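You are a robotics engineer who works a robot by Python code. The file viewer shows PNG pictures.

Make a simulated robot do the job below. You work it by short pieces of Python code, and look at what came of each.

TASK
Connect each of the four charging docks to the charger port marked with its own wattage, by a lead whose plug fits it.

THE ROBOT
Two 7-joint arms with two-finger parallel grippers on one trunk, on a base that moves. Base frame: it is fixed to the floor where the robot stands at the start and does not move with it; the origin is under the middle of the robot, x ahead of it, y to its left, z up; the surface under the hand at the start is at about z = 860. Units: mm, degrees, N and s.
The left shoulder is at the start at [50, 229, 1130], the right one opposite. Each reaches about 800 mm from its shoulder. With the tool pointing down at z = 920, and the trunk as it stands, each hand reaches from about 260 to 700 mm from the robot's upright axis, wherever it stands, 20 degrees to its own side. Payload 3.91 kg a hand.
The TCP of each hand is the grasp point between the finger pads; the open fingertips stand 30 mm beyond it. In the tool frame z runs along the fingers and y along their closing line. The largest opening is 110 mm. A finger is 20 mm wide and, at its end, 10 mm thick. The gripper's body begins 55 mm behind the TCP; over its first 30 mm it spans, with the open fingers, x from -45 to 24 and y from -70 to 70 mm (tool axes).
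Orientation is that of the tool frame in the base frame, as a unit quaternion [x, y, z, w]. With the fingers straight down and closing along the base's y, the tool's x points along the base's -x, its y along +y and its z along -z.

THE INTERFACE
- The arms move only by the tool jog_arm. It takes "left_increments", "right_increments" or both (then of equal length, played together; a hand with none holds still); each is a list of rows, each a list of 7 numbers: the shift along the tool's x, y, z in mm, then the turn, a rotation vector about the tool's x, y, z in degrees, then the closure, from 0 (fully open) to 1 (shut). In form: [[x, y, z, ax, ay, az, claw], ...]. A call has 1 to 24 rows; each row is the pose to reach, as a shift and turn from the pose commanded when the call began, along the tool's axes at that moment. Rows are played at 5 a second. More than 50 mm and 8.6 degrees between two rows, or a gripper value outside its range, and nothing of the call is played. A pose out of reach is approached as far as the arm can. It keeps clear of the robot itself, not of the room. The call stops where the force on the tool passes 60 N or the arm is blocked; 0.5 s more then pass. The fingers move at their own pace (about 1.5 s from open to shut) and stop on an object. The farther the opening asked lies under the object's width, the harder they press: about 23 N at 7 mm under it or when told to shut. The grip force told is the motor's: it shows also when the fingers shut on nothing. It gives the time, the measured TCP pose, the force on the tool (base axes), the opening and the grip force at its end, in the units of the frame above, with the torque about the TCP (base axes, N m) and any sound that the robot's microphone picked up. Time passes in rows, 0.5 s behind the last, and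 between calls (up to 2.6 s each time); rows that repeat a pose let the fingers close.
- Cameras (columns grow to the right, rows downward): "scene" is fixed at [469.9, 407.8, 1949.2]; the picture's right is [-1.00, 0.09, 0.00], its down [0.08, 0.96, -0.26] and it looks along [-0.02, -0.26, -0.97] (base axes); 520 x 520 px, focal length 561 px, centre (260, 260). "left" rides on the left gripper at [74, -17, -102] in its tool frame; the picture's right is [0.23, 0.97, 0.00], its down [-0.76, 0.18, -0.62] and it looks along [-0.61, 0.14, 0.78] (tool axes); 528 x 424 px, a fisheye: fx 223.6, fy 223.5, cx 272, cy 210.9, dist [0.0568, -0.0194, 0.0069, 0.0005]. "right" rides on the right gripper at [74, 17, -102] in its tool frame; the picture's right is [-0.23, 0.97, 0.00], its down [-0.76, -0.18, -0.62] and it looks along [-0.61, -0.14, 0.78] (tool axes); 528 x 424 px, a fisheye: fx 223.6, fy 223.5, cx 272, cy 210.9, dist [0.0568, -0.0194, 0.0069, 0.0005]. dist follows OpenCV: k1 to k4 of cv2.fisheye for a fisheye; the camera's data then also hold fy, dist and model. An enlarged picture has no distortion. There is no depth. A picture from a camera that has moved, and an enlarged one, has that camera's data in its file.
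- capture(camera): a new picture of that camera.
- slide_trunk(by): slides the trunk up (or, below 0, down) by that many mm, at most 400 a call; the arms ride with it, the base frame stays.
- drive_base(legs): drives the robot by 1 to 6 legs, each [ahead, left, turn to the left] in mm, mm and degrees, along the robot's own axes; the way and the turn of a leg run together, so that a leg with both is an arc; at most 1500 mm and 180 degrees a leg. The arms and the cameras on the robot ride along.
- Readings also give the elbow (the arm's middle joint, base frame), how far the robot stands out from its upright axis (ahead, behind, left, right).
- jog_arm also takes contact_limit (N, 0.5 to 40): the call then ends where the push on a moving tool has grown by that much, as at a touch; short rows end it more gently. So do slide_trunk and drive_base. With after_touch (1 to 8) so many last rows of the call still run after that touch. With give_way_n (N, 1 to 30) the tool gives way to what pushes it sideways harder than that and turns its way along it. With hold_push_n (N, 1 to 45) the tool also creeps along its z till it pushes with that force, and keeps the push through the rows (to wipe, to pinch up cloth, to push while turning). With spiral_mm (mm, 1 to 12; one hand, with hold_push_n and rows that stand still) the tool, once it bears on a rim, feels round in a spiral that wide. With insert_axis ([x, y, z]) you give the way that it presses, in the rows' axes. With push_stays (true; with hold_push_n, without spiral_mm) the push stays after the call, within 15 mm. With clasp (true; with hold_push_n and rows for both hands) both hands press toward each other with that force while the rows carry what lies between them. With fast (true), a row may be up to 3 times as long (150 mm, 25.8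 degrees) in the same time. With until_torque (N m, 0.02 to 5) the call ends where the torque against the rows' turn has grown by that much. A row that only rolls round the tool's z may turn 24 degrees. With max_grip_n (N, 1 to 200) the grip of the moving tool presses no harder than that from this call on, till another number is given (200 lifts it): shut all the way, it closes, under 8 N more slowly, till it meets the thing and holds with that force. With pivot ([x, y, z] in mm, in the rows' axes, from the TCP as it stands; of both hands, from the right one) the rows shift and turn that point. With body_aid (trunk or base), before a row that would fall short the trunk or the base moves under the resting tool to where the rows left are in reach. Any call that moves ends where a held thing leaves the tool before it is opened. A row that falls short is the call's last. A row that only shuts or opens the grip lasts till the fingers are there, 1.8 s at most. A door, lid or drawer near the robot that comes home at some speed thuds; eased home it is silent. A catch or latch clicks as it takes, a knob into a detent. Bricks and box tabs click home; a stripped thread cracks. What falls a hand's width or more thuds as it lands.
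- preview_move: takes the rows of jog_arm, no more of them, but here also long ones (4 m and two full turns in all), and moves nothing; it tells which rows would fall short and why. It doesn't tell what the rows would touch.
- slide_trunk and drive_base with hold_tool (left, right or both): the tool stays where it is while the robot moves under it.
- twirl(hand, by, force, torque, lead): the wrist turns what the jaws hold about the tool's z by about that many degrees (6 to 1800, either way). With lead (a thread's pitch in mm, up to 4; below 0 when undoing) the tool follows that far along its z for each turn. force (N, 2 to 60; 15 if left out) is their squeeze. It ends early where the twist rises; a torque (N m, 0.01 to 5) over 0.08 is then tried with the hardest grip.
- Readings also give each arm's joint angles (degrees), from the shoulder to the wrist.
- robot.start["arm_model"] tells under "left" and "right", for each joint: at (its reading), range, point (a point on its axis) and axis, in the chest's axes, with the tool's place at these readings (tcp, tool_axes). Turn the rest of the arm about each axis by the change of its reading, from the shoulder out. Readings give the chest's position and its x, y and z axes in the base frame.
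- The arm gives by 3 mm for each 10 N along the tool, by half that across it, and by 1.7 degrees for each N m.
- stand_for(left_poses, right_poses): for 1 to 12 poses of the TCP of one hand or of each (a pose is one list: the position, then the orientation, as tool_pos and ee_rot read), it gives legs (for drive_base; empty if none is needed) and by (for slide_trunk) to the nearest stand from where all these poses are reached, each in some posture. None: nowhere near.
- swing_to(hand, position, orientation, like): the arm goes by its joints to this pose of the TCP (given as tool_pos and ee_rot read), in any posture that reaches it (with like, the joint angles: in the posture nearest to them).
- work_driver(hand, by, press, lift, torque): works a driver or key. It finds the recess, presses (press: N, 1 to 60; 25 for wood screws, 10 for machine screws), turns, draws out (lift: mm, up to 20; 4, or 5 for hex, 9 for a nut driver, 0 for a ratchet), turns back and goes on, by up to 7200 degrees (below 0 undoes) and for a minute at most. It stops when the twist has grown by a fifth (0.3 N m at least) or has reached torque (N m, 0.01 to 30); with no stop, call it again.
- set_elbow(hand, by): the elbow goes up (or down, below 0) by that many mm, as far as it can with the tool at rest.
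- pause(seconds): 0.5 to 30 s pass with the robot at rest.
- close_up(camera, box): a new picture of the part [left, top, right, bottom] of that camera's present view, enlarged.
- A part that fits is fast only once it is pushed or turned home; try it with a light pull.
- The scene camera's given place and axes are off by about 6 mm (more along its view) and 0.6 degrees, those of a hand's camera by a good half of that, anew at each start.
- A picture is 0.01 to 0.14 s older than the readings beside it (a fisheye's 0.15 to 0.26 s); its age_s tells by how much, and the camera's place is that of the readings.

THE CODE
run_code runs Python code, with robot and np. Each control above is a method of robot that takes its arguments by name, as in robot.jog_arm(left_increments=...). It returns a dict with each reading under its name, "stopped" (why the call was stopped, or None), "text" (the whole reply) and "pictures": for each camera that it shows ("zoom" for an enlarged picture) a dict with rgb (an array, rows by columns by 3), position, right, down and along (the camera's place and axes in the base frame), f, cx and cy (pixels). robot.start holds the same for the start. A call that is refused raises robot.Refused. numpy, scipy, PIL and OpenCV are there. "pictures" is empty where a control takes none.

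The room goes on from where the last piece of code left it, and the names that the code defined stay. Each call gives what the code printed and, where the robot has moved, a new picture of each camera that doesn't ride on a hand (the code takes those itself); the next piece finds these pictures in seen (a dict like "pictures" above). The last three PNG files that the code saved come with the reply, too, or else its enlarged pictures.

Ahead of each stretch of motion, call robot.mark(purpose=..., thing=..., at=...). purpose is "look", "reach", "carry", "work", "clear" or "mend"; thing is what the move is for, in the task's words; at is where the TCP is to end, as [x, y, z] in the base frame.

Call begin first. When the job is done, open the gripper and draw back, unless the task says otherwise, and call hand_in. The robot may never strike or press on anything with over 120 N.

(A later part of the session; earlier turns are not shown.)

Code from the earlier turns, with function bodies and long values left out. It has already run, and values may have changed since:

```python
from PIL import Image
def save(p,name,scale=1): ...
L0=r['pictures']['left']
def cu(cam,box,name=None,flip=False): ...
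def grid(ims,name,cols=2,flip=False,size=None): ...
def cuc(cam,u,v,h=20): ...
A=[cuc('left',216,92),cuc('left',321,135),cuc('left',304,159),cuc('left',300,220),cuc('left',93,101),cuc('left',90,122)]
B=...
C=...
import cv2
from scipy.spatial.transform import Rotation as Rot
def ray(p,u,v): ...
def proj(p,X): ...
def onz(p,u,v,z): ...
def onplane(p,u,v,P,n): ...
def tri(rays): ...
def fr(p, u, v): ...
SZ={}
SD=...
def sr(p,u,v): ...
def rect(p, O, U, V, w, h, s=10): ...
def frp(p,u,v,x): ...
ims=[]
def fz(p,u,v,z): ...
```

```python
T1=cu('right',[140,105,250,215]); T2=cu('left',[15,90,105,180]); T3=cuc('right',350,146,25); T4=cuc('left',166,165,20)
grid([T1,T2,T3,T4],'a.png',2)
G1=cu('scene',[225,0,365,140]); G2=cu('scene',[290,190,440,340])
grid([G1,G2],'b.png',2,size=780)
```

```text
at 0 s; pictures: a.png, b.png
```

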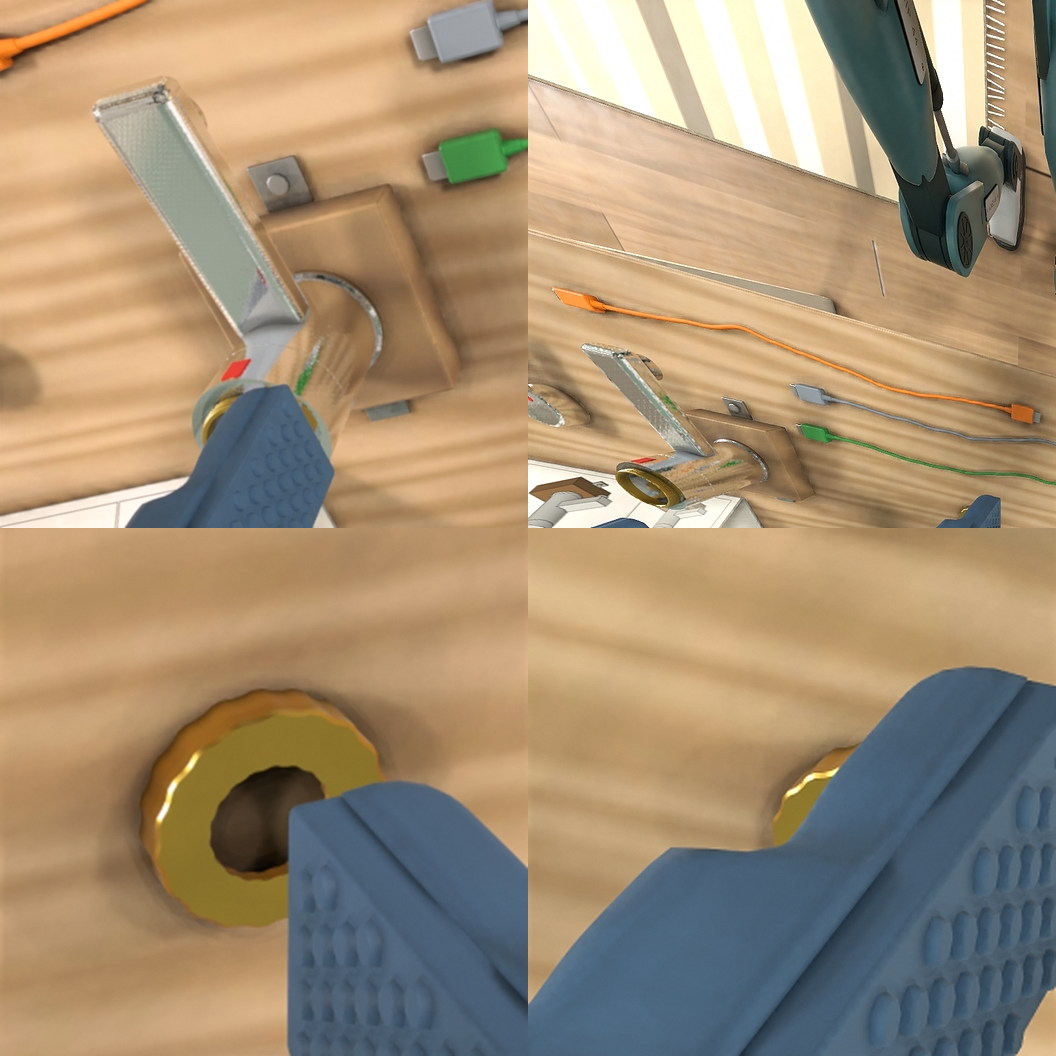

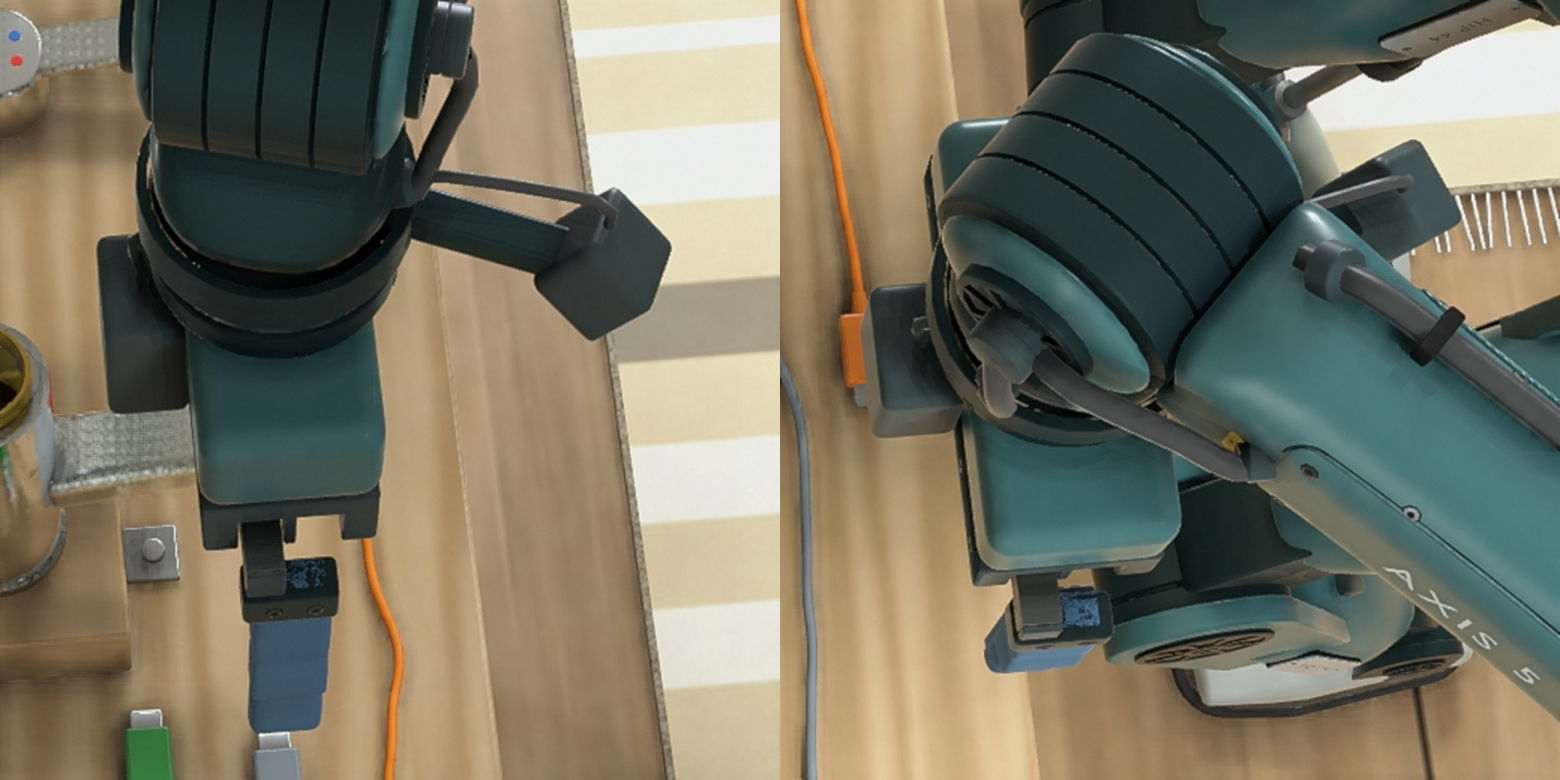

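```python
print('spout end corner -y',tri([ray(T1,95,108),ray(T2,582-528,346)]))
print('spout end corner +y',tri([ray(T1,165,85),ray(T2,627-528,353)]))
print('spout root +y',tri([ray(T1,303,316),ray(T2,703-528,455)]))
print('tap top',tri([ray(T2,648-528,485),sr(SD[5],1278,697)]))
print('screw',tri([ray(T1,278,184),ray(T2,737-528,408),sr(SD[5],1430,845)]))
print('orangeC tip',tri([fr(B[0],314,226),ray(T2,554-528,290)]), fz(B[0],314,226,866))
print('orangeC top corners',[fz(B[0],u,v,870) for u,v in [(279,199),(314,259),(157,232),(197,291)]])
AM=robot.start['arm_model']
def fk(h,q):
    m=AM[h]; T=np.eye(4); pts=[]
    for i in range(7):
        a=np.array(m['axis'][i],float);a/=np.linalg.norm(a); p=np.array(m['point'][i],float)
        pts.append(T[:3,:3]@p+T[:3,3])
        R=Rot.from_rotvec(a*np.radians(q[i]-m['at'][i])).as_matrix()
        Ti=np.eye(4);Ti[:3,:3]=R;Ti[:3,3]=p-R@p; T=T@Ti
    return T[:3,:3]@np.array(m['tcp'])+T[:3,3], T[:3,:3]@np.array(m['tool_axes']).T, np.array(pts)
for h in ['left','right']:
    p,R,pts=fk(h,AM[h]['at']); print(p,pts, np.linalg.norm(pts[3]-pts[1]),np.linalg.norm(pts[5]-pts[3]))
    q=list(AM[h]['at']);q[3]=2; p,R,pts=fk(h,q); print('max',np.linalg.norm(pts[5]-pts[1]))
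    q[3]=144; p,R,pts=fk(h,q); print('min',np.linalg.norm(pts[5]-pts[1]))
```

```text
spout end corner -y (array([ 373.49, -260.77,  954.49]), array([2.3, 2.3]))
spout end corner +y (array([ 373.48, -238.74,  943.56]), array([2.18, 2.18]))
spout root +y (array([ 468.55, -231.97,  941.73]), array([2.66, 2.66]))
tap top (array([ 490.37, -239.08,  995.83]), array([0.78, 0.78]))
screw (array([ 431.34, -246.27,  867.5 ]), array([3.99, 2.95, 3.73]))
orangeC tip (array([ 352.13, -376.44,  864.81]), array([0.8, 0.8])) [ 351.3  -375.78  866.  ]
orangeC top corners [array([ 357.76, -368.98,  870.  ]), array([ 345.34, -368.02,  870.  ]), array([ 358.04, -337.57,  870.  ]), array([ 345.68, -338.45,  870.  ])]
[348.4 228.5  47.9] [[ 50.  164.6   0. ]
 [ 50.  229.    0. ]
 [ 68.6 293.4  64.5]
 [128.3 433.4 220.4]
 [205.  374.3 236.1]
 [347.8 228.6 237.9]
 [348.  228.6 182.9]] 310.62261669105806 300.7150478443006
max 610.6331011806935
min 226.7365379906629
[407.8 -84.1  43.7] [[  50.  -164.6    0. ]
 [  50.  -229.     0. ]
 [ 128.  -268.6   31.5]
 [ 315.8 -343.6  112.9]
 [ 356.8 -265.8  156.4]
 [ 407.8  -84.   233.7]
 [ 407.8  -84.   178.7]] 310.6915029414226 300.74706981116213
max 610.7366971660596
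min 226.72102721970842
at 0 s; pictures: none, as the robot has not moved
```

```python
from scipy.optimize import least_squares
TH=22.
def Rt(yaw,th=TH):
    t=np.radians(th); M=np.array([[-np.cos(t),0,-np.sin(t)],[0,1,0],[np.sin(t),0,-np.cos(t)]]).T
    return Rot.from_euler('z',yaw,degrees=True).as_matrix()@M
def tcp_for(tip,R): return np.array(tip,float)-30*R[:,2]
def pose7(tip,yaw,th=TH):
    R=Rt(yaw,th); return [float(v) for v in list(tcp_for(tip,R))+list(Rot.from_matrix(R).as_quat())]
def ik(h,P,R,chest,q0):
    lo,hi=np.array(AM[h]['range']).T; mid=(lo+hi)/2; half=(hi-lo)/2
    def res(q):
        p,Rr,_=fk(h,q)
        return np.r_[p+chest-P,200*Rot.from_matrix(Rr.T@R).as_rotvec(),0.5*((q-mid)/half)**4]
    s=least_squares(res,np.clip(q0,lo+1,hi-1),bounds=(lo,hi))
    q=s.x; return q,np.linalg.norm(s.fun[:6]),np.min(np.minimum(q-lo,hi-q)),fk(h,q)[2][3]+chest
tasks=dict(blueA=([600,353,866],90),p15=([655,132,912],0),blueB=([602,-111,866],-90),d15=([655,471,912],0),
 greenA=([439,-155,866],-90),p5=([655,214,912],0),greenC=([447,311,866],90),d5=([655,354,912],0),
 greyA=([391,-143,866],-90),p2=([655,255,912],0),greyB=([389,323,866],90),d2=([655,-92,912],0),
 orA=([355,115,866],90),p10=([655,173,912],0),orC=([352,-130,866],-90),d10=([655,26,912],0))
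for base in [(60,20),(60,150)]:
  print(base)
  for nm,(tip,yaw) in tasks.items():
    R=Rt(yaw);P=tcp_for(tip,R); s=nm.ljust(7)
    for h in ['left','right']:
        q,e,m,el=ik(h,P,R,np.array([base[0],base[1],1130.]),np.array(AM[h]['at']))
        s+=f" | {h[0]} e={e:5.1f} m={m:4.0f} q={np.round(q).astype(int)}".ljust(62)
    print(s)
print(robot.stand_for(left_poses=[pose7(*tasks[k]) for k in ['blueA','p15','blueB','d15']])['text'])
print(robot.stand_for(left_poses=[pose7(*tasks[k]) for k in ['blueA','p15','blueB','d15','greyB','d2','greyA','p2','orA','p10','greenC','d5']],right_poses=[pose7(*tasks[k]) for k in ['orC','d10','greenA','p5']])['text'])
```

```text
(60, 20)
blueA   | l e= 11.6 m=   0 q=[-66 147  39  84  99 -70 132]            | r e=107.3 m=   0 q=[  89  -23 -108   52  -98   41 -172]    
p15     | l e= 49.5 m=   0 q=[-66 147  56  98  86 -49  65]            | r e=  0.0 m=  10 q=[  91  -13  -96   47 -105   76 -117]    
blueB   | l e=190.0 m=   0 q=[-66 147  56 109 112 -25 -27]            | r e=  0.0 m=  24 q=[  96   11 -112   68  -89   91  -34]    
d15     | l e=  0.0 m=   9 q=[-57 130  29  73 120 -44   7]            | r e=207.8 m=   0 q=[  83  -23  -90   50 -121   48 -104]    
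greenA  | l e=181.9 m=   0 q=[-66 147  59 125  96 -24  -3]            | r e=  0.0 m=  26 q=[ 103   29 -116  115  -90   89   -7]    
p5      | l e=  4.6 m=   0 q=[-66 147  52  90  92 -52  56]            | r e= 28.0 m=   0 q=[  88  -23  -90   37 -112   73 -117]    
greenC  | l e=  0.0 m=   8 q=[-58 139  39 119  89 -74 159]            | r e= 30.5 m=   0 q=[  92  -22 -105   68  -90   53 -172]    
d5      | l e=  0.0 m=   8 q=[-58 137  36  86 105 -44  33]            | r e=121.3 m=   0 q=[  85  -23  -90   46 -117   59 -108]    
greyA   | l e=167.5 m=   0 q=[-66 147  60 130  91 -25   4]            | r e=  0.0 m=  20 q=[ 104   27 -117  124  -89   88    3]    
p2      | l e=  0.0 m=   2 q=[-64 144  47  89  96 -50  50]            | r e= 54.0 m=   0 q=[  87  -23  -90   41 -113   69 -114]    
greyB   | l e=  0.0 m=   6 q=[-54 134  34 132  85 -74 166]            | r e= 11.9 m=   0 q=[  84  -23  -97   72  -98   61 -172]    
d2      | l e=201.8 m=   0 q=[-66 147  62 109  79 -36  79]            | r e=  0.0 m=  43 q=[  94   27  -99   85 -105   72 -119]    
orA     | l e= 82.1 m=   0 q=[-66 147  60 129 100 -72 172]            | r e=  0.0 m=  12 q=[  98   10 -109  118  -99   50 -160]    
p10     | l e= 26.1 m=   0 q=[-66 147  54  94  89 -51  61]            | r e=  3.3 m=   0 q=[  88  -23  -90   33 -110   76 -121]    
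orC     | l e=155.8 m=   0 q=[-66 147  60 134  87 -26  10]            | r e=  0.0 m=  15 q=[ 105   24 -117  129  -88   87   12]    
d10     | l e=117.2 m=   0 q=[-66 147  59 104  82 -43  73]            | r e=  0.0 m=  31 q=[  94    8  -99   71 -103   74 -113]    
(60, 150)
blueA   | l e= 65.8 m=   0 q=[-66 147  50  96  95 -69 146]            | r e= 81.3 m=   0 q=[  98  -10 -117   70  -90   39 -172]    
p15     | l e=133.7 m=   0 q=[-66 147  60 105  81 -42  75]            | r e=  0.0 m=  35 q=[  95   12 -100   75 -104   73 -113]    
blueB   | l e=291.9 m=   0 q=[-66 147  60 113 106 -20 -18]            | r e=  0.0 m=  25 q=[  96   31 -111   78  -96   90  -42]    
d15     | l e=  0.0 m=   7 q=[-59 138  37  86 103 -45  35]            | r e=112.1 m=   0 q=[  86  -23  -90   45 -116   60 -109]    
greenA  | l e=293.5 m=   0 q=[-66 147  63 127  94 -20   2]            | r e=  0.0 m=  21 q=[ 100   56 -114  121 -102   94  -24]    
p5      | l e= 79.1 m=   0 q=[-66 147  58 101  84 -46  70]            | r e=  0.0 m=  20 q=[  93   -3  -98   60 -104   75 -114]    
greenC  | l e= 39.7 m=   0 q=[-66 147  55 120  93 -76 170]            | r e= 16.6 m=   0 q=[  97    0 -108   94  -90   49 -172]    
d5      | l e=  0.0 m=   0 q=[-66 147  51  89  93 -52  54]            | r e= 34.2 m=   0 q=[  88  -23  -90   38 -112   72 -116]    
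greyA   | l e=279.3 m=   0 q=[-66 147  64 130  91 -20   7]            | r e=  0.0 m=  13 q=[ 101   58 -115  131 -103   95  -16]    
p2      | l e= 53.7 m=   0 q=[-66 147  56  98  86 -48  66]            | r e=  0.0 m=  11 q=[  91  -12  -96   50 -105   76 -116]    
greyB   | l e= 30.3 m=   0 q=[-66 147  54 126  95 -78 172]            | r e=  0.0 m=   4 q=[  91   -1 -102   99  -95   57 -168]    
d2      | l e=303.2 m=   0 q=[-66 147  65 112  77 -30  84]            | r e=  0.0 m=  39 q=[  93   45  -97   89 -104   70 -133]    
orA     | l e=169.2 m=   0 q=[-66 147  65 129 103 -60 172]            | r e=  0.0 m=   0 q=[ 102   36 -116  134  -99   48 -172]    
p10     | l e=105.8 m=   0 q=[-66 147  59 103  83 -44  72]            | r e=  0.0 m=  28 q=[  94    5  -99   68 -103   74 -113]    
orC     | l e=267.3 m=   0 q=[-66 147  64 134  88 -21  12]            | r e=  0.0 m=   5 q=[ 101   57 -117  139 -103   96   -8]    
d10     | l e=210.8 m=   0 q=[-66 147  63 109  79 -36  80]            | r e=  0.0 m=  43 q=[  94   29  -99   86 -105   72 -120]    
legs: [[150.0, 0.0, 0.0]]
by: 0.0
legs: [[150.0, 75.0, 0.0]]
by: 100.0
at 0 s; pictures: scene
```

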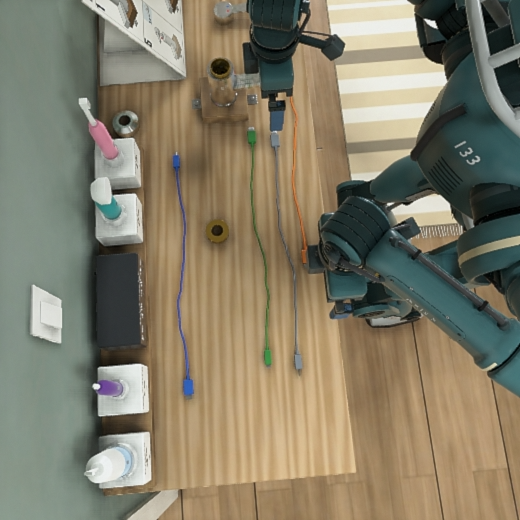

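```python
qL1=np.array([95,10,-100,75,80,-75,65.]); qL2=np.array([95,10,-100,75,-100,75,-115.])
for base in [(90,20,1130),(90,40,1200)]:
  print(base)
  for nm,(tip,yaw) in tasks.items():
    R=Rt(yaw);P=tcp_for(tip,R); s=nm.ljust(7)
    for h,q0 in [('left',qL1),('left',qL2),('right',qL2)]:
        q,e,m,el=ik(h,P,R,np.array(base,float),q0)
        s+=f"|{h[0]} e={e:3.0f} m={m:2.0f} {np.round(q).astype(int)}".ljust(52)
    print(s)
```

```text
(90, 20, 1130)
blueA  |l e=  0 m=24 [  94   45 -107   89   77  -91  135]  |l e=  0 m=25 [  96   44 -110   89 -101   90  -45]  |r e= 94 m= 0 [  89  -23 -106   55  -98   43 -172]  
p15    |l e=  0 m=38 [ 91  30 -94  93  71 -77  66]         |l e=  0 m=42 [  95   30 -100   93 -106   73 -113]  |r e=  0 m=13 [  93  -10  -97   59 -105   77 -109]  
blueB  |l e=  0 m=23 [ 80   0 -85  63  89 -70 -30]         |l e= 66 m= 0 [ 103    0 -119   85  -90   37 -172]  |r e=  0 m=25 [  98   14 -113   78  -88   90  -28]  
d15    |l e=  0 m=44 [ 79  67 -77  82  80 -71  15]         |l e=  0 m= 8 [  89   67  -91   82  -96   67 -164]  |r e=200 m= 0 [  83  -23  -90   53 -121   50 -101]  
greenA |l e=  0 m=23 [ 79   0 -90  95  77 -69   5]         |l e=  2 m= 0 [  95   -2 -105   95  -90   53 -172]  |r e=  0 m=23 [ 104   30 -117  121  -90   89   -1]  
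p5     |l e=  0 m=39 [ 89  43 -91  97  71 -76  57]         |l e=  0 m=43 [  94   43  -98   97 -106   72 -122]  |r e= 17 m= 0 [  88  -23  -90   42 -112   77 -113]  
greenC |l e=  0 m=11 [  96   56 -110  126   77  -97  161]  |l e=  0 m=18 [ 101   55 -115  126 -102   94  -19]  |r e= 18 m= 0 [  91  -23 -103   71  -90   55 -172]  
d5     |l e=  0 m=42 [ 83  60 -83  94  74 -73  36]         |l e=  0 m=29 [  91   60  -94   94 -103   69 -143]  |r e=112 m= 0 [  85  -23  -90   50 -117   62 -105]  
greyA  |l e=  0 m=24 [ 79   1 -92 105  73 -70  15]         |l e=  0 m=10 [  93   -1 -103  105  -98   55 -162]  |r e=  0 m=15 [ 105   27 -117  129  -89   88    9]  
p2     |l e=  0 m=40 [ 87  48 -89  97  71 -75  51]         |l e=  0 m=44 [  93   48  -97   97 -106   71 -128]  |r e= 43 m= 0 [  87  -23  -90   45 -114   73 -110]  
greyB  |l e=  0 m= 6 [  93   64 -108  138   74 -100  165]  |l e=  0 m= 6 [  99   63 -115  138 -105   97  -14]  |r e=  8 m= 0 [  76  -23  -90   75 -107   69 -172]  
d2     |l e=  0 m=14 [ 90  -9 -93  59  71 -80  71]         |l e=  0 m=13 [  92  -10  -97   59 -105   77 -109]  |r e=  0 m=42 [  95   30 -100   93 -106   73 -113]  
orA    |l e=  0 m= 0 [ 145  -21 -140  126  140  -37  172]  |l e=  0 m=18 [ 105   11 -115  126  -82   84   20]  |r e=  0 m=21 [ 100    8 -110  122 -103   50 -151]  
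p10    |l e=  0 m=39 [ 90  37 -93  96  71 -76  62]         |l e=  0 m=42 [  95   36  -99   96 -106   73 -117]  |r e=  0 m= 4 [  91  -19  -95   46 -106   78 -112]  
orC    |l e=  0 m=25 [ 79   2 -93 113  70 -71  23]         |l e=  0 m=20 [  95   -1 -105  113 -102   55 -152]  |r e=  0 m=10 [ 105   22 -117  134  -87   86   18]  
d10    |l e=  0 m=36 [ 92  13 -96  82  72 -78  72]         |l e=  0 m=35 [  96   12 -101   82 -104   74 -107]  |r e=  0 m=33 [  96   10 -101   80 -104   74 -107]  
(90, 40, 1200)
blueA  |l e=  0 m=26 [  81   41 -101   85   69  -89  137]  |l e=  0 m=29 [  85   40 -107   85 -107   86  -42]  |r e= 90 m= 0 [  83  -23 -114   53 -100   37 -172]  
p15    |l e=  0 m=40 [ 80  27 -91  90  61 -75  67]         |l e=  0 m=46 [  87   26 -101   89 -114   69 -110]  |r e=  0 m=17 [  85   -6  -99   61 -112   73 -107]  
blueB  |l e=  0 m=17 [ 72  -6 -85  53  84 -66 -34]         |l e= 63 m= 0 [  97   -7 -128   77  -90   28 -172]  |r e=  0 m=27 [  87   16 -111   76  -98   88  -28]  
d15    |l e=  0 m=50 [ 66  64 -71  83  73 -65  19]         |l e=  0 m=13 [  82   65  -94   83 -100   58 -159]  |r e=188 m= 0 [  74  -23  -90   51 -129   49 -102]  
greenA |l e=  0 m=19 [ 66  -4 -90  86  66 -68   0]         |l e=  2 m= 0 [  92  -10 -116   87  -90   42 -172]  |r e=  0 m=25 [  90   34 -116  119 -104   89   -2]  
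p5     |l e=  0 m=42 [ 77  39 -88  94  61 -73  59]         |l e=  0 m=48 [  85   39  -99   94 -114   67 -118]  |r e=  7 m= 0 [  79  -23  -90   39 -120   74 -114]  
greenC |l e=  0 m= 9 [  75   52 -100  121   64  -98  163]  |l e=  0 m=23 [  87   49 -113  121 -111   91  -14]  |r e= 15 m= 0 [  88  -22 -114   71  -90   45 -172]  
d5     |l e=  0 m=47 [ 71  56 -79  93  65 -68  39]         |l e=  0 m=34 [  83   56  -96   93 -109   62 -138]  |r e=101 m= 0 [  76  -23  -90   47 -125   60 -106]  
greyA  |l e=  0 m=21 [ 64  -2 -91  97  61 -71   9]         |l e=  0 m=10 [  85   -6 -109   97 -105   51 -162]  |r e=  0 m=18 [  90   31 -118  126 -105   89    8]  
p2     |l e=  0 m=43 [ 76  45 -85  95  62 -72  54]         |l e=  0 m=49 [  85   45  -98   95 -114   66 -123]  |r e= 33 m= 0 [  78  -23  -90   42 -122   70 -111]  
greyB  |l e=  0 m= 5 [  68   59  -96  133   59 -102  167]  |l e=  0 m=11 [  84   56 -114  133 -116   93   -9]  |r e=  0 m= 1 [  74  -22 -100   73 -107   60 -171]  
d2     |l e=  0 m= 8 [ 79 -15 -90  50  60 -77  68]         |l e=  0 m= 8 [  83  -15  -97   50 -113   73 -110]  |r e=  0 m=47 [  86   32 -100   92 -114   68 -113]  
orA    |l e= 53 m= 0 [  50   22  -80  119   56 -115  172]  |l e=  0 m=25 [  91    7 -117  119  -94   86   22]  |r e=  0 m=23 [  93    9 -119  121 -116   45 -148]  
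p10    |l e=  0 m=41 [ 79  33 -90  92  61 -74  64]         |l e=  0 m=47 [  86   32 -100   92 -114   68 -113]  |r e=  0 m= 8 [  83  -15  -97   50 -113   73 -110]  
orC    |l e=  0 m=22 [ 63  -1 -93 105  57 -73  16]         |l e=  0 m=18 [  84   -5 -110  105 -112   53 -152]  |r e=  0 m=12 [  90   27 -120  132 -104   89   18]  
d10    |l e=  0 m=32 [ 81   9 -93  77  61 -76  72]         |l e=  0 m=31 [  87    8 -102   77 -112   71 -105]  |r e=  0 m=36 [  87   13 -102   81 -112   70 -106]
at 0 s; pictures: none, as the robot has not moved
```

```python
ch=np.array([90,25,1130.])
for tip,yaw,th in [([585,350,960],90,22),([560,370,1000],90,22),([520,400,1050],90,22)]:
    R=Rt(yaw,th);P=tcp_for(tip,R)
    q1,e,m,el=ik('left',P,R,ch,qL1); q0=np.array(AM['left']['at']); print(tip,np.round(q1),e,el)
    p0=fk('left',q0)[0]+ch
    for s in np.linspace(0,1,11):
        p,Rr,pts=fk('left',q0+(q1-q0)*s); p=p+ch
        d=(P-p0)/np.linalg.norm(P-p0); dev=np.linalg.norm((p-p0)-d*np.dot(p-p0,d))
        print('  ',round(s,1),p,Rr[:,2],'elbow',pts[3]+ch,'dev',round(dev))
W=cu('left',[340,130,528,330],'a.png',True)
```

```text
[585, 350, 960] [ 112.   45. -115.   94.   89.  -96.  135.] 0.0007340078985186495 [ 358.44  459.98 1209.64]
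   0.0 [ 438.4  253.5 1177.9] [ 0. -0. -1.] elbow [ 218.3  458.4 1350.4] dev 0
   0.1 [ 443.68  339.62 1183.35] [ 0.09 -0.06 -0.99] elbow [ 168.55  495.54 1323.21] dev 82
   0.2 [ 437.95  409.67 1164.56] [ 0.13 -0.14 -0.98] elbow [ 134.46  525.78 1280.31] dev 144
   0.3 [ 434.82  453.32 1124.57] [ 0.15 -0.23 -0.96] elbow [ 120.81  547.79 1229.04] dev 178
   0.4 [ 442.5   466.41 1074.12] [ 0.13 -0.32 -0.94] elbow [ 129.12  560.67 1178.2 ] dev 182
   0.5 [ 461.47  451.73 1025.67] [ 0.07 -0.37 -0.92] elbow [ 157.27  564.08 1136.47] dev 160
   0.6 [486.72 418.17 988.04] [-0.01 -0.38 -0.93] elbow [ 199.92  558.2  1110.95] dev 123
   0.7 [512.53 378.43 964.56] [-0.08 -0.3  -0.95] elbow [ 249.49  543.7  1106.02] dev 85
   0.8 [536.49 345.8  955.28] [-0.11 -0.14 -0.98] elbow [ 297.49  521.64 1122.74] dev 59
   0.9 [560.02 330.85 961.28] [-0.08  0.1  -0.99] elbow [ 335.94  493.29 1158.9 ] dev 37
   1.0 [585.   338.76 987.82] [ 0.    0.37 -0.93] elbow [ 358.44  459.98 1209.64] dev 0
[560, 370, 1000] [ 120.   50. -118.   99.   92.  -99.  133.] 0.0008215379907957229 [ 329.37  478.7  1230.68]
   0.0 [ 438.4  253.5 1177.9] [ 0. -0. -1.] elbow [ 218.3  458.4 1350.4] dev 0
   0.1 [ 439.82  338.39 1185.33] [ 0.08 -0.05 -1.  ] elbow [ 165.85  493.98 1325.52] dev 77
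   0.2 [ 430.78  406.59 1169.63] [ 0.13 -0.12 -0.98] elbow [ 129.27  523.37 1284.31] dev 134
   0.3 [ 425.1   448.88 1133.81] [ 0.15 -0.21 -0.97] elbow [ 113.54  545.35 1234.42] dev 164
   0.4 [ 430.92  461.98 1088.42] [ 0.13 -0.3  -0.94] elbow [ 120.15  559.07 1185.02] dev 164
   0.5 [ 448.49  449.11 1045.51] [ 0.08 -0.36 -0.93] elbow [ 146.78  564.19 1145.09] dev 141
   0.6 [ 472.61  419.03 1013.35] [ 0.01 -0.36 -0.93] elbow [ 187.69  560.84 1121.9 ] dev 107
   0.7 [497.35 383.89 994.82] [-0.06 -0.28 -0.96] elbow [ 234.87  549.61 1119.75] dev 75
   0.8 [519.85 356.27 989.78] [-0.09 -0.13 -0.99] elbow [ 279.41  531.43 1139.4 ] dev 55
   0.9 [540.61 346.19 999.2 ] [-0.07  0.1  -0.99] elbow [ 313.07  507.4  1178.19] dev 37
   1.0 [ 560.    358.76 1027.82] [ 0.    0.37 -0.93] elbow [ 329.37  478.7  1230.68] dev 0
[520, 400, 1050] [ 132.   57. -121.  105.   96. -105.  130.] 0.0010676374542355318 [ 283.89  503.65 1246.02]
   0.0 [ 438.4  253.5 1177.9] [ 0. -0. -1.] elbow [ 218.3  458.4 1350.4] dev 0
   0.1 [ 434.61  337.36 1188.65] [ 0.08 -0.03 -1.  ] elbow [ 162.01  491.6  1328.87] dev 66
   0.2 [ 420.56  404.18 1177.48] [ 0.13 -0.09 -0.99] elbow [ 121.59  519.62 1289.99] dev 113
   0.3 [ 410.44  446.02 1147.08] [ 0.15 -0.18 -0.97] elbow [ 102.3   541.36 1241.76] dev 135
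   0.4 [ 412.55  460.61 1107.71] [ 0.13 -0.27 -0.95] elbow [ 105.69  556.07 1193.75] dev 132
   0.5 [ 427.16  451.55 1071.05] [ 0.09 -0.32 -0.94] elbow [ 129.22  563.41 1155.31] dev 112
   0.6 [ 449.01  427.26 1044.99] [ 0.03 -0.33 -0.95] elbow [ 166.75  563.45 1133.84] dev 86
   0.7 [ 471.91  398.9  1032.28] [-0.03 -0.25 -0.97] elbow [ 209.78  556.67 1133.56] dev 66
   0.8 [ 492.21  377.81 1032.71] [-0.05 -0.1  -0.99] elbow [ 248.98  543.82 1154.84] dev 54
   0.9 [ 508.78  372.91 1046.82] [-0.04  0.12 -0.99] elbow [ 275.83  525.83 1194.39] dev 37
   1.0 [ 520.    388.76 1077.82] [ 0.    0.37 -0.93] elbow [ 283.89  503.65 1246.02] dev 0
at 0 s; pictures: a.png
```

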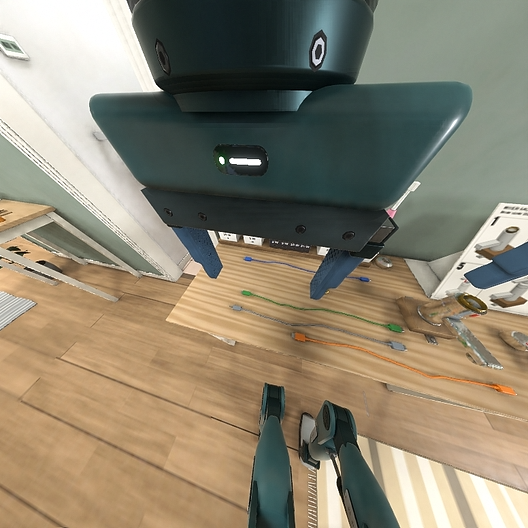

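```python
def q2R(q): return Rot.from_quat(q).as_matrix()
st=robot.start
PL,RL=np.array(st['left_tool_pos']),q2R(st['left_ee_rot'])
for nm,(u,v) in dict(rail_l=(246,462),rail_r=(846,545),rail_l2=(190,560),rail_r2=(886,625),body_l=(125,730),body_r=(926,755),carrier=(168,518),tipl=(384,304),tipr=(710,372)).items():
    o,d=ray(L0,u/2,v/2); o=RL.T@(o-PL); d=RL.T@d
    x=24 if not nm.startswith('tip') else 8
    print(nm,o+d*(x-o[0])/d[0])
print('2W dock top corners',frp(B[4],618,752,673),frp(B[4],965,690,673),'bottom',frp(B[4],660,910,673),frp(B[4],970,850,673))
print('10W dock top',frp(B[5],1090,740,673),frp(B[5],1488,668,673))
print('shelf',frp(B[4],1020,865,666),frp(B[4],1020,922,666))
for p,u,v in [(SD[2],1357,38),(SD[2],1372,470),(SD[2],1400,484),(SD[3],335,610),(SD[3],342,838),(SD[3],372,833)]:
    print(onplane(p,u%520,v%520,[669,0,0],[1,0,0]))
```

```text
rail_l [ 24.   -49.68 -60.17]
rail_r [ 24.    54.07 -59.07]
rail_l2 [ 24.   -49.39 -77.78]
rail_r2 [ 24.    54.7  -76.81]
body_l [ 24.   -47.86 -99.52]
body_r [  24.     52.06 -100.11]
carrier [ 24.   -55.93 -72.92]
tipl [  8.   -53.93  28.61]
tipr [ 8.   58.76 28.17]
2W dock top corners [673.   -51.39 950.18] [ 673.   -133.97  952.3 ] bottom [673.   -53.18 893.32] [ 673.   -134.2   895.95]
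10W dock top [673.    66.24 947.2 ] [673.   -22.93 949.77]
shelf [ 666.   -145.92  894.77] [ 666.   -145.98  871.91]
[669.   112.57 965.72]
[669.   278.48 963.02]
[669.   277.9  910.06]
[669.   312.42 962.86]
[669.   393.43 963.16]
[669.   391.76 906.68]
at 0 s; pictures: none, as the robot has not moved
```

```python
ST={}
def upd(r):
    ST.update({k:v for k,v in r.items() if k not in('pictures','text')}); return r
def pose(h): return np.array(ST[h+'_tool_pos'],float), q2R(ST[h+'_ee_rot'])
def tip(h):
    P,R=pose(h); return P+30*R[:,2]
def show(hs=('left','right')):
    print('t',ST['time'],'stopped:',ST['stopped'])
    for h in hs:
        P,R=pose(h); yaw=np.degrees(np.arctan2(-R[0,1],R[1,1])); th=np.degrees(np.arctan2(-R[2,0],-R[2,2])); roll=np.degrees(np.arcsin(R[2,1]))
        print(h,'tip',tip(h),'yaw %.1f th %.1f roll %.1f'%(yaw,th,roll),'F',ST[h+'_ft_force'],'T',ST[h+'_wrist_torque'],'open',ST[h+'_opening'],'grip',ST[h+'_grip_force'],'q',np.round(ST[h+'_joint angles']).astype(int))
upd(robot.start)
robot.mark(purpose='reach',thing='blue lead, charger plug',at=[600,342,894])
r=upd(robot.drive_base(legs=[[90,25,0]])); print(r['text'])
```

```text
time: 1.4
left_tool_pos: [439.0, 253.2, 1177.5]
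left_ee_rot: [-0.001, 1.0, -0.001, 0.003]
left_ft_force: [0.4, -1.1, -0.1]
left_wrist_torque: [0.01, -0.01, -0.03]
left_opening: 109.9
left_grip_force: 0.0
left_joint angles: [-16.1, 136.2, 44.4, 110.4, 137.9, -90.4, 45.6]
left_elbow: [220.0, 460.8, 1348.8]
right_tool_pos: [496.9, -58.9, 1173.5]
right_ee_rot: [0.0, 1.0, 0.0, 0.0]
right_ft_force: [0.0, 0.1, -0.2]
right_wrist_torque: [0.03, 0.04, -0.03]
right_opening: 110.1
right_grip_force: 0.0
right_joint angles: [112.0, 25.2, -75.1, 92.4, -67.5, 112.3, -105.6]
right_elbow: [403.2, -316.8, 1242.1]
trunk travel left (down, up): [-350.0, 153.0]
robot x, y, heading: [90.4, 24.7, -0.1]
stands out: [453.0, 295.0, 507.0, 410.0]
chest position: [89.5, 25.4, 1131.2]
chest axes: [[1.0, 0.0, -0.0005], [0.0, 1.0, -0.0001], [0.0005, 0.0001, 1.0]]
at 1 s; pictures: scene
```

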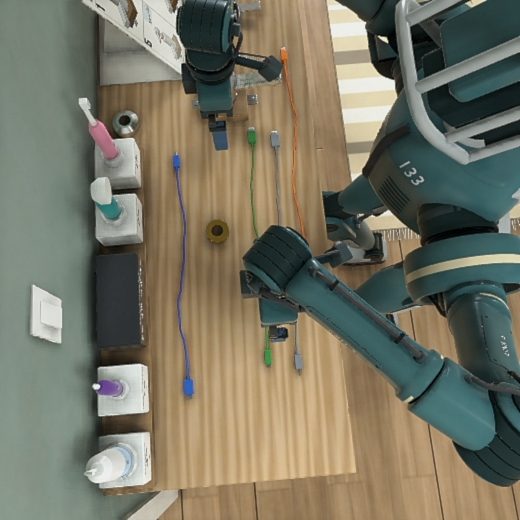

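```python
OBS=[]  # stored pictures: (hand, label, picture, P, R, q)
def look(h,X,half=22,label=None,keep=True):
    f=robot.capture(camera=h); upd(f); p=f['pictures'][h]
    u,v=proj(p,X); z=cu(h,[int(round(u-half)),int(round(v-half)),int(round(u+half)),int(round(v+half))])
    z['label']=label; z['hand']=h; z['P'],z['R']=pose(h); z['q']=np.array(ST[h+'_joint angles']); z['t']=ST['time']
    if keep: OBS.append(z)
    return z
def snap(h):
    f=robot.capture(camera=h); upd(f); return f['pictures'][h]
print(robot.capture(camera='left').keys())
R=Rt(90);P=tcp_for([588,350,965],R)
robot.mark(purpose='reach',thing='blue lead, charger plug',at=[600,342,894])
r=upd(robot.swing_to(hand='left',position=[float(v) for v in P],orientation=[float(v) for v in Rot.from_matrix(R).as_quat()],like=[105,45,-112,93,85,-95,135]))
print(r['text']); show()
save(robot.capture(camera='left')['pictures']['left'],'a.png',2)
```

```text
dict_keys(['stopped', 'text', 'taken', 'pictures'])
time: 6.3
left_tool_pos: [587.9, 338.0, 993.6]
left_ee_rot: [0.694, -0.694, -0.135, -0.135]
left_ft_force: [0.1, -0.1, -0.5]
left_wrist_torque: [0.0, -0.01, 0.0]
left_opening: 109.9
left_grip_force: 0.0
left_joint angles: [105.8, 46.1, -105.3, 92.7, 85.0, -101.2, 133.8]
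left_elbow: [363.9, 463.4, 1185.7]
right_tool_pos: [497.0, -58.9, 1173.9]
right_ee_rot: [0.0, 1.0, 0.0, 0.0]
right_ft_force: [0.3, -0.5, 0.1]
right_wrist_torque: [-0.02, -0.01, -0.02]
right_opening: 110.1
right_grip_force: 0.1
right_joint angles: [112.0, 25.2, -75.1, 92.4, -67.4, 112.2, -105.6]
right_elbow: [407.1, -318.5, 1244.5]
trunk travel left (down, up): [-350.0, 153.0]
robot x, y, heading: [90.9, 24.9, -0.1]
stands out: [568.0, 295.0, 508.0, 410.0]
chest position: [89.5, 25.4, 1131.5]
chest axes: [[1.0, 0.0, 0.0001], [0.0, 1.0, 0.0], [-0.0001, 0.0, 1.0]]
t 6.3 stopped: None
left tip [587.9  349.25 965.79] yaw 90.0 th 22.0 roll 0.0 F [0.1, -0.1, -0.5] T [0.0, -0.01, 0.0] open 109.9 grip 0.0 q [ 106   46 -105   93   85 -101  134]
right tip [ 497.   -58.9 1143.9] yaw -0.0 th -0.0 roll 0.0 F [0.3, -0.5, 0.1] T [-0.02, -0.01, -0.02] open 110.1 grip 0.1 q [ 112   25  -75   92  -67  112 -106]
at 6 s; pictures: scene, a.png
```

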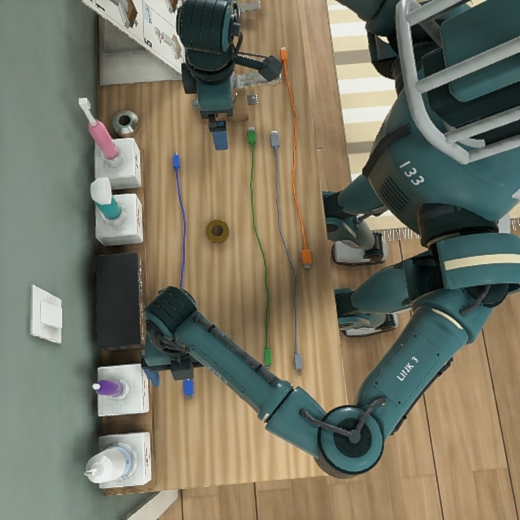

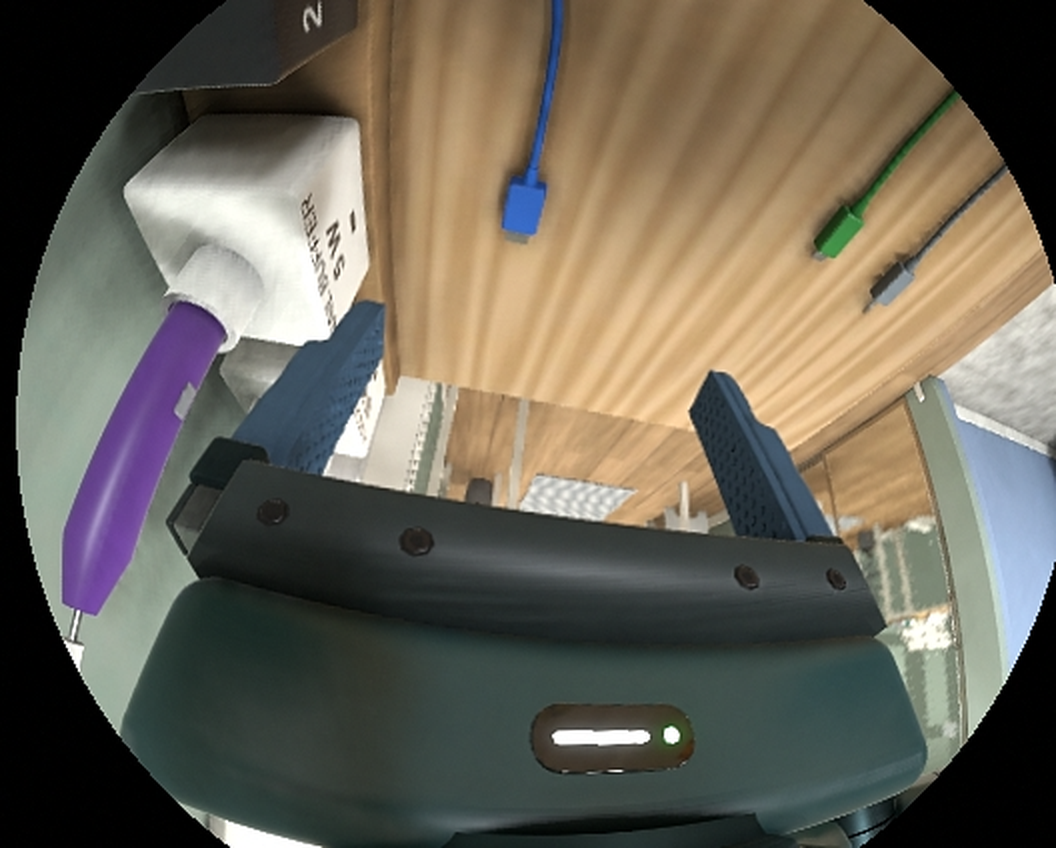

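```python
def tag(z,h,label,P,R,t):
    z.update(hand=h,label=label,P=P,R=R,t=t); OBS.append(z); return z
def look(h,X,half=22,label=None):
    p=robot.capture(camera=h)['pictures'][h]
    u,v=proj(p,X); z=cu(h,[int(round(u-half)),int(round(v-half)),int(round(u+half)),int(round(v+half))])
    P,R=pose(h) if h!='scene' else (np.zeros(3),np.eye(3))
    return tag(z,h,label,P,R,ST['time'] if h!='scene' else 0)
PR,RR=np.array(st['right_tool_pos']),q2R(st['right_ee_rot'])
for z,l in zip(A+C,['orA','greyB','greenC','blueA','greyA','greenA','d5','d15','p15','p2','blueB',None]): tag(z,'left',l,PL,RL,0)
for z,l in zip(B,['orC','greyA','greenA','blueB','d2','d10']): tag(z,'right',l,PR,RR,0)
for k,l in dict(blueB='blueB',greenA='greenA',greyA='greyA',blueA='blueA',greenS='greenC',greyB='greyB').items(): tag(SZ[k],'scene',l,np.zeros(3),np.eye(3),0)
N=[look('left',[600,353,866],30,'blueA'),look('left',[447,311,866],26,'greenC'),look('left',[389,325,866],26,'greyB'),look('left',[669,354,912],24,'d5')]
N+=[look('scene',[355,115,866],24,'orA'),look('scene',[351,-353,866],24,'orC')]
grid(N,'a.png',3)
N2=[look('right',[602,-111,866],24,'blueB'),look('right',[439,-155,866],24,'greenA'),look('right',[391,-143,866],24,'greyA'),look('right',[355,115,866],24,'orA'),look('right',[671,-92,908],24,'d2'),look('right',[671,26,908],24,'d10')]
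grid(N2,'b.png',3)
F=[cu('left',[150,135,220,205]),cu('left',[330,170,400,240]),cu('left',[120,235,230,290]),cu('left',[350,255,440,310])]
grid(F,'c.png',2)
```

```text
Traceback (most recent call last):
  File "code16", line 16, in <module>
    N2=[look('right',[602,-111,866],24,'blueB'),look('right',[439,-155,866],24,'greenA'),look('right',[391,-143,866],24,'greyA'),look('right',[355,115,866],24,'orA'),look('right',[671,-92,908],24,'d2'),look('right',[671,26,908],24,'d10')]
                                                                                                                                 ~~~~^^^^^^^^^^^^^^^^^^^^^^^^^^^^^^^^
  File "code16", line 6, in look
    u,v=proj(p,X); z=cu(h,[int(round(u-half)),int(round(v-half)),int(round(u+half)),int(round(v+half))])
                     ~~^^^^^^^^^^^^^^^^^^^^^^^^^^^^^^^^^^^^^^^^^^^^^^^^^^^^^^^^^^^^^^^^^^^^^^^^^^^^^^^^^
  File "code2", line 3, in cu
    r=robot.close_up(camera=cam,box=box); p=r['pictures']['zoom']
Refused: -20 is not a number from 0 to 424
at 6 s; pictures: a.png
```

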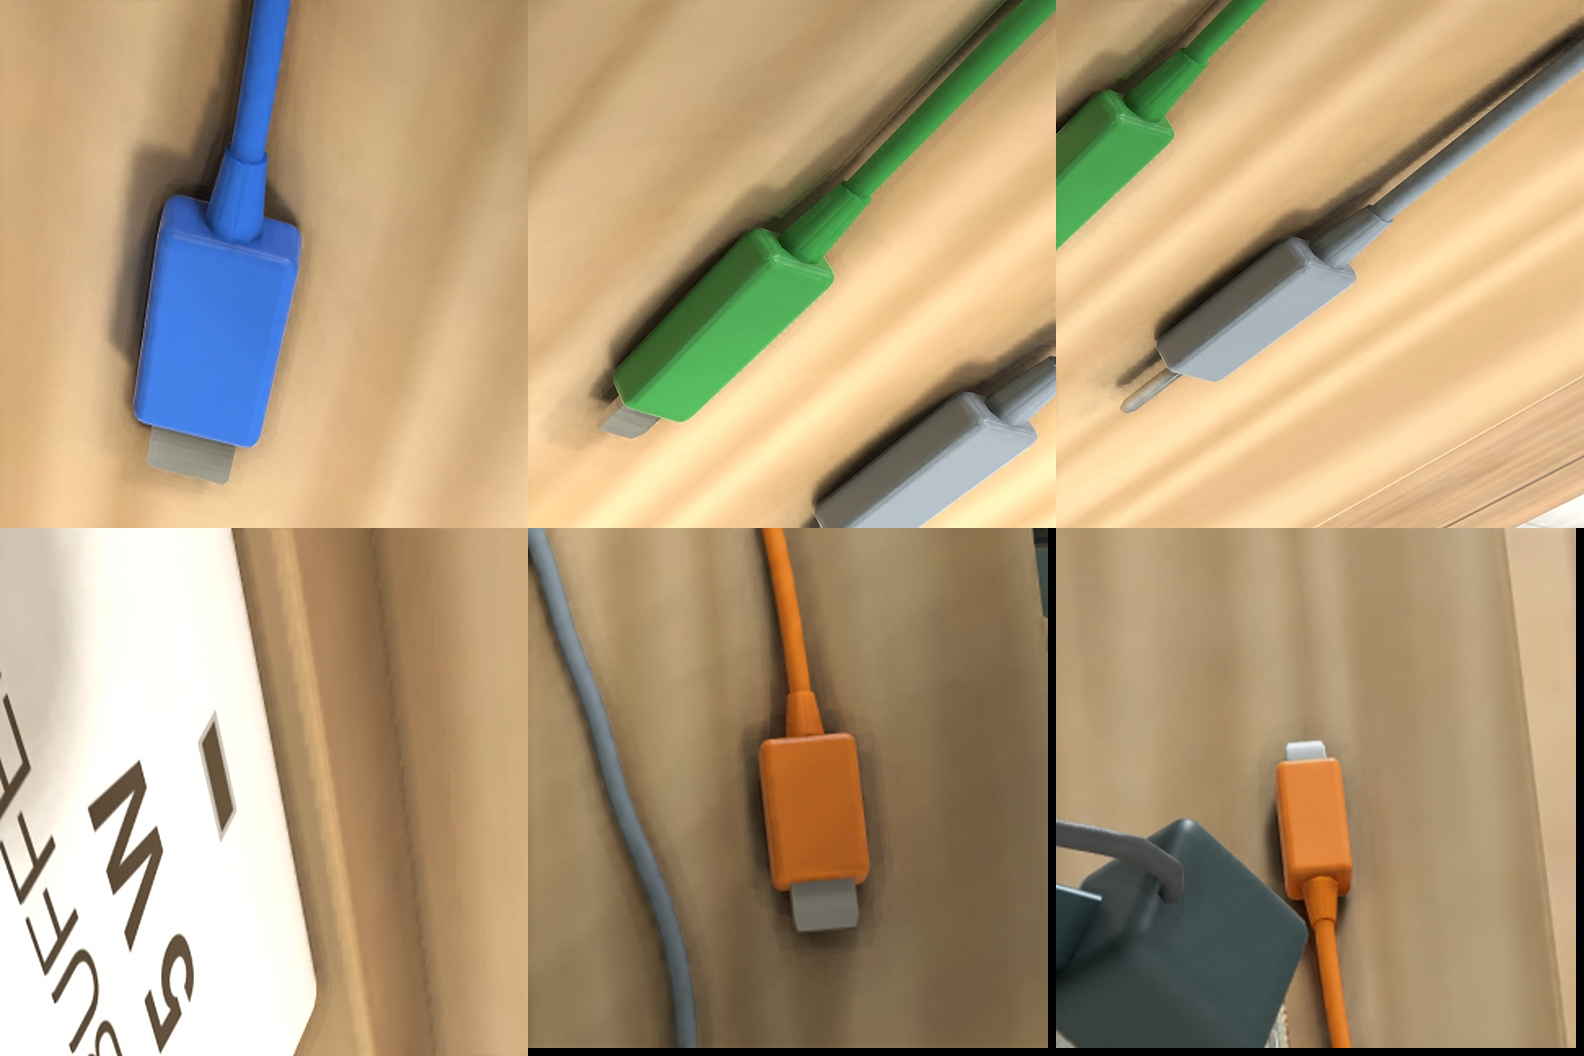

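```python
N2=OBS[-3:]+[look('right',[671,-92,908],24,'d2'),look('right',[671,26,908],24,'d10'),look('right',[670,132,912],24,'p15')]
grid(N2,'b.png',3)
F=[cu('left',[150,135,220,205]),cu('left',[330,170,400,240]),cu('left',[120,215,230,325]),cu('left',[350,240,440,330])]
grid(F,'c.png',2)
```

```text
at 6 s; pictures: b.png, c.png
```

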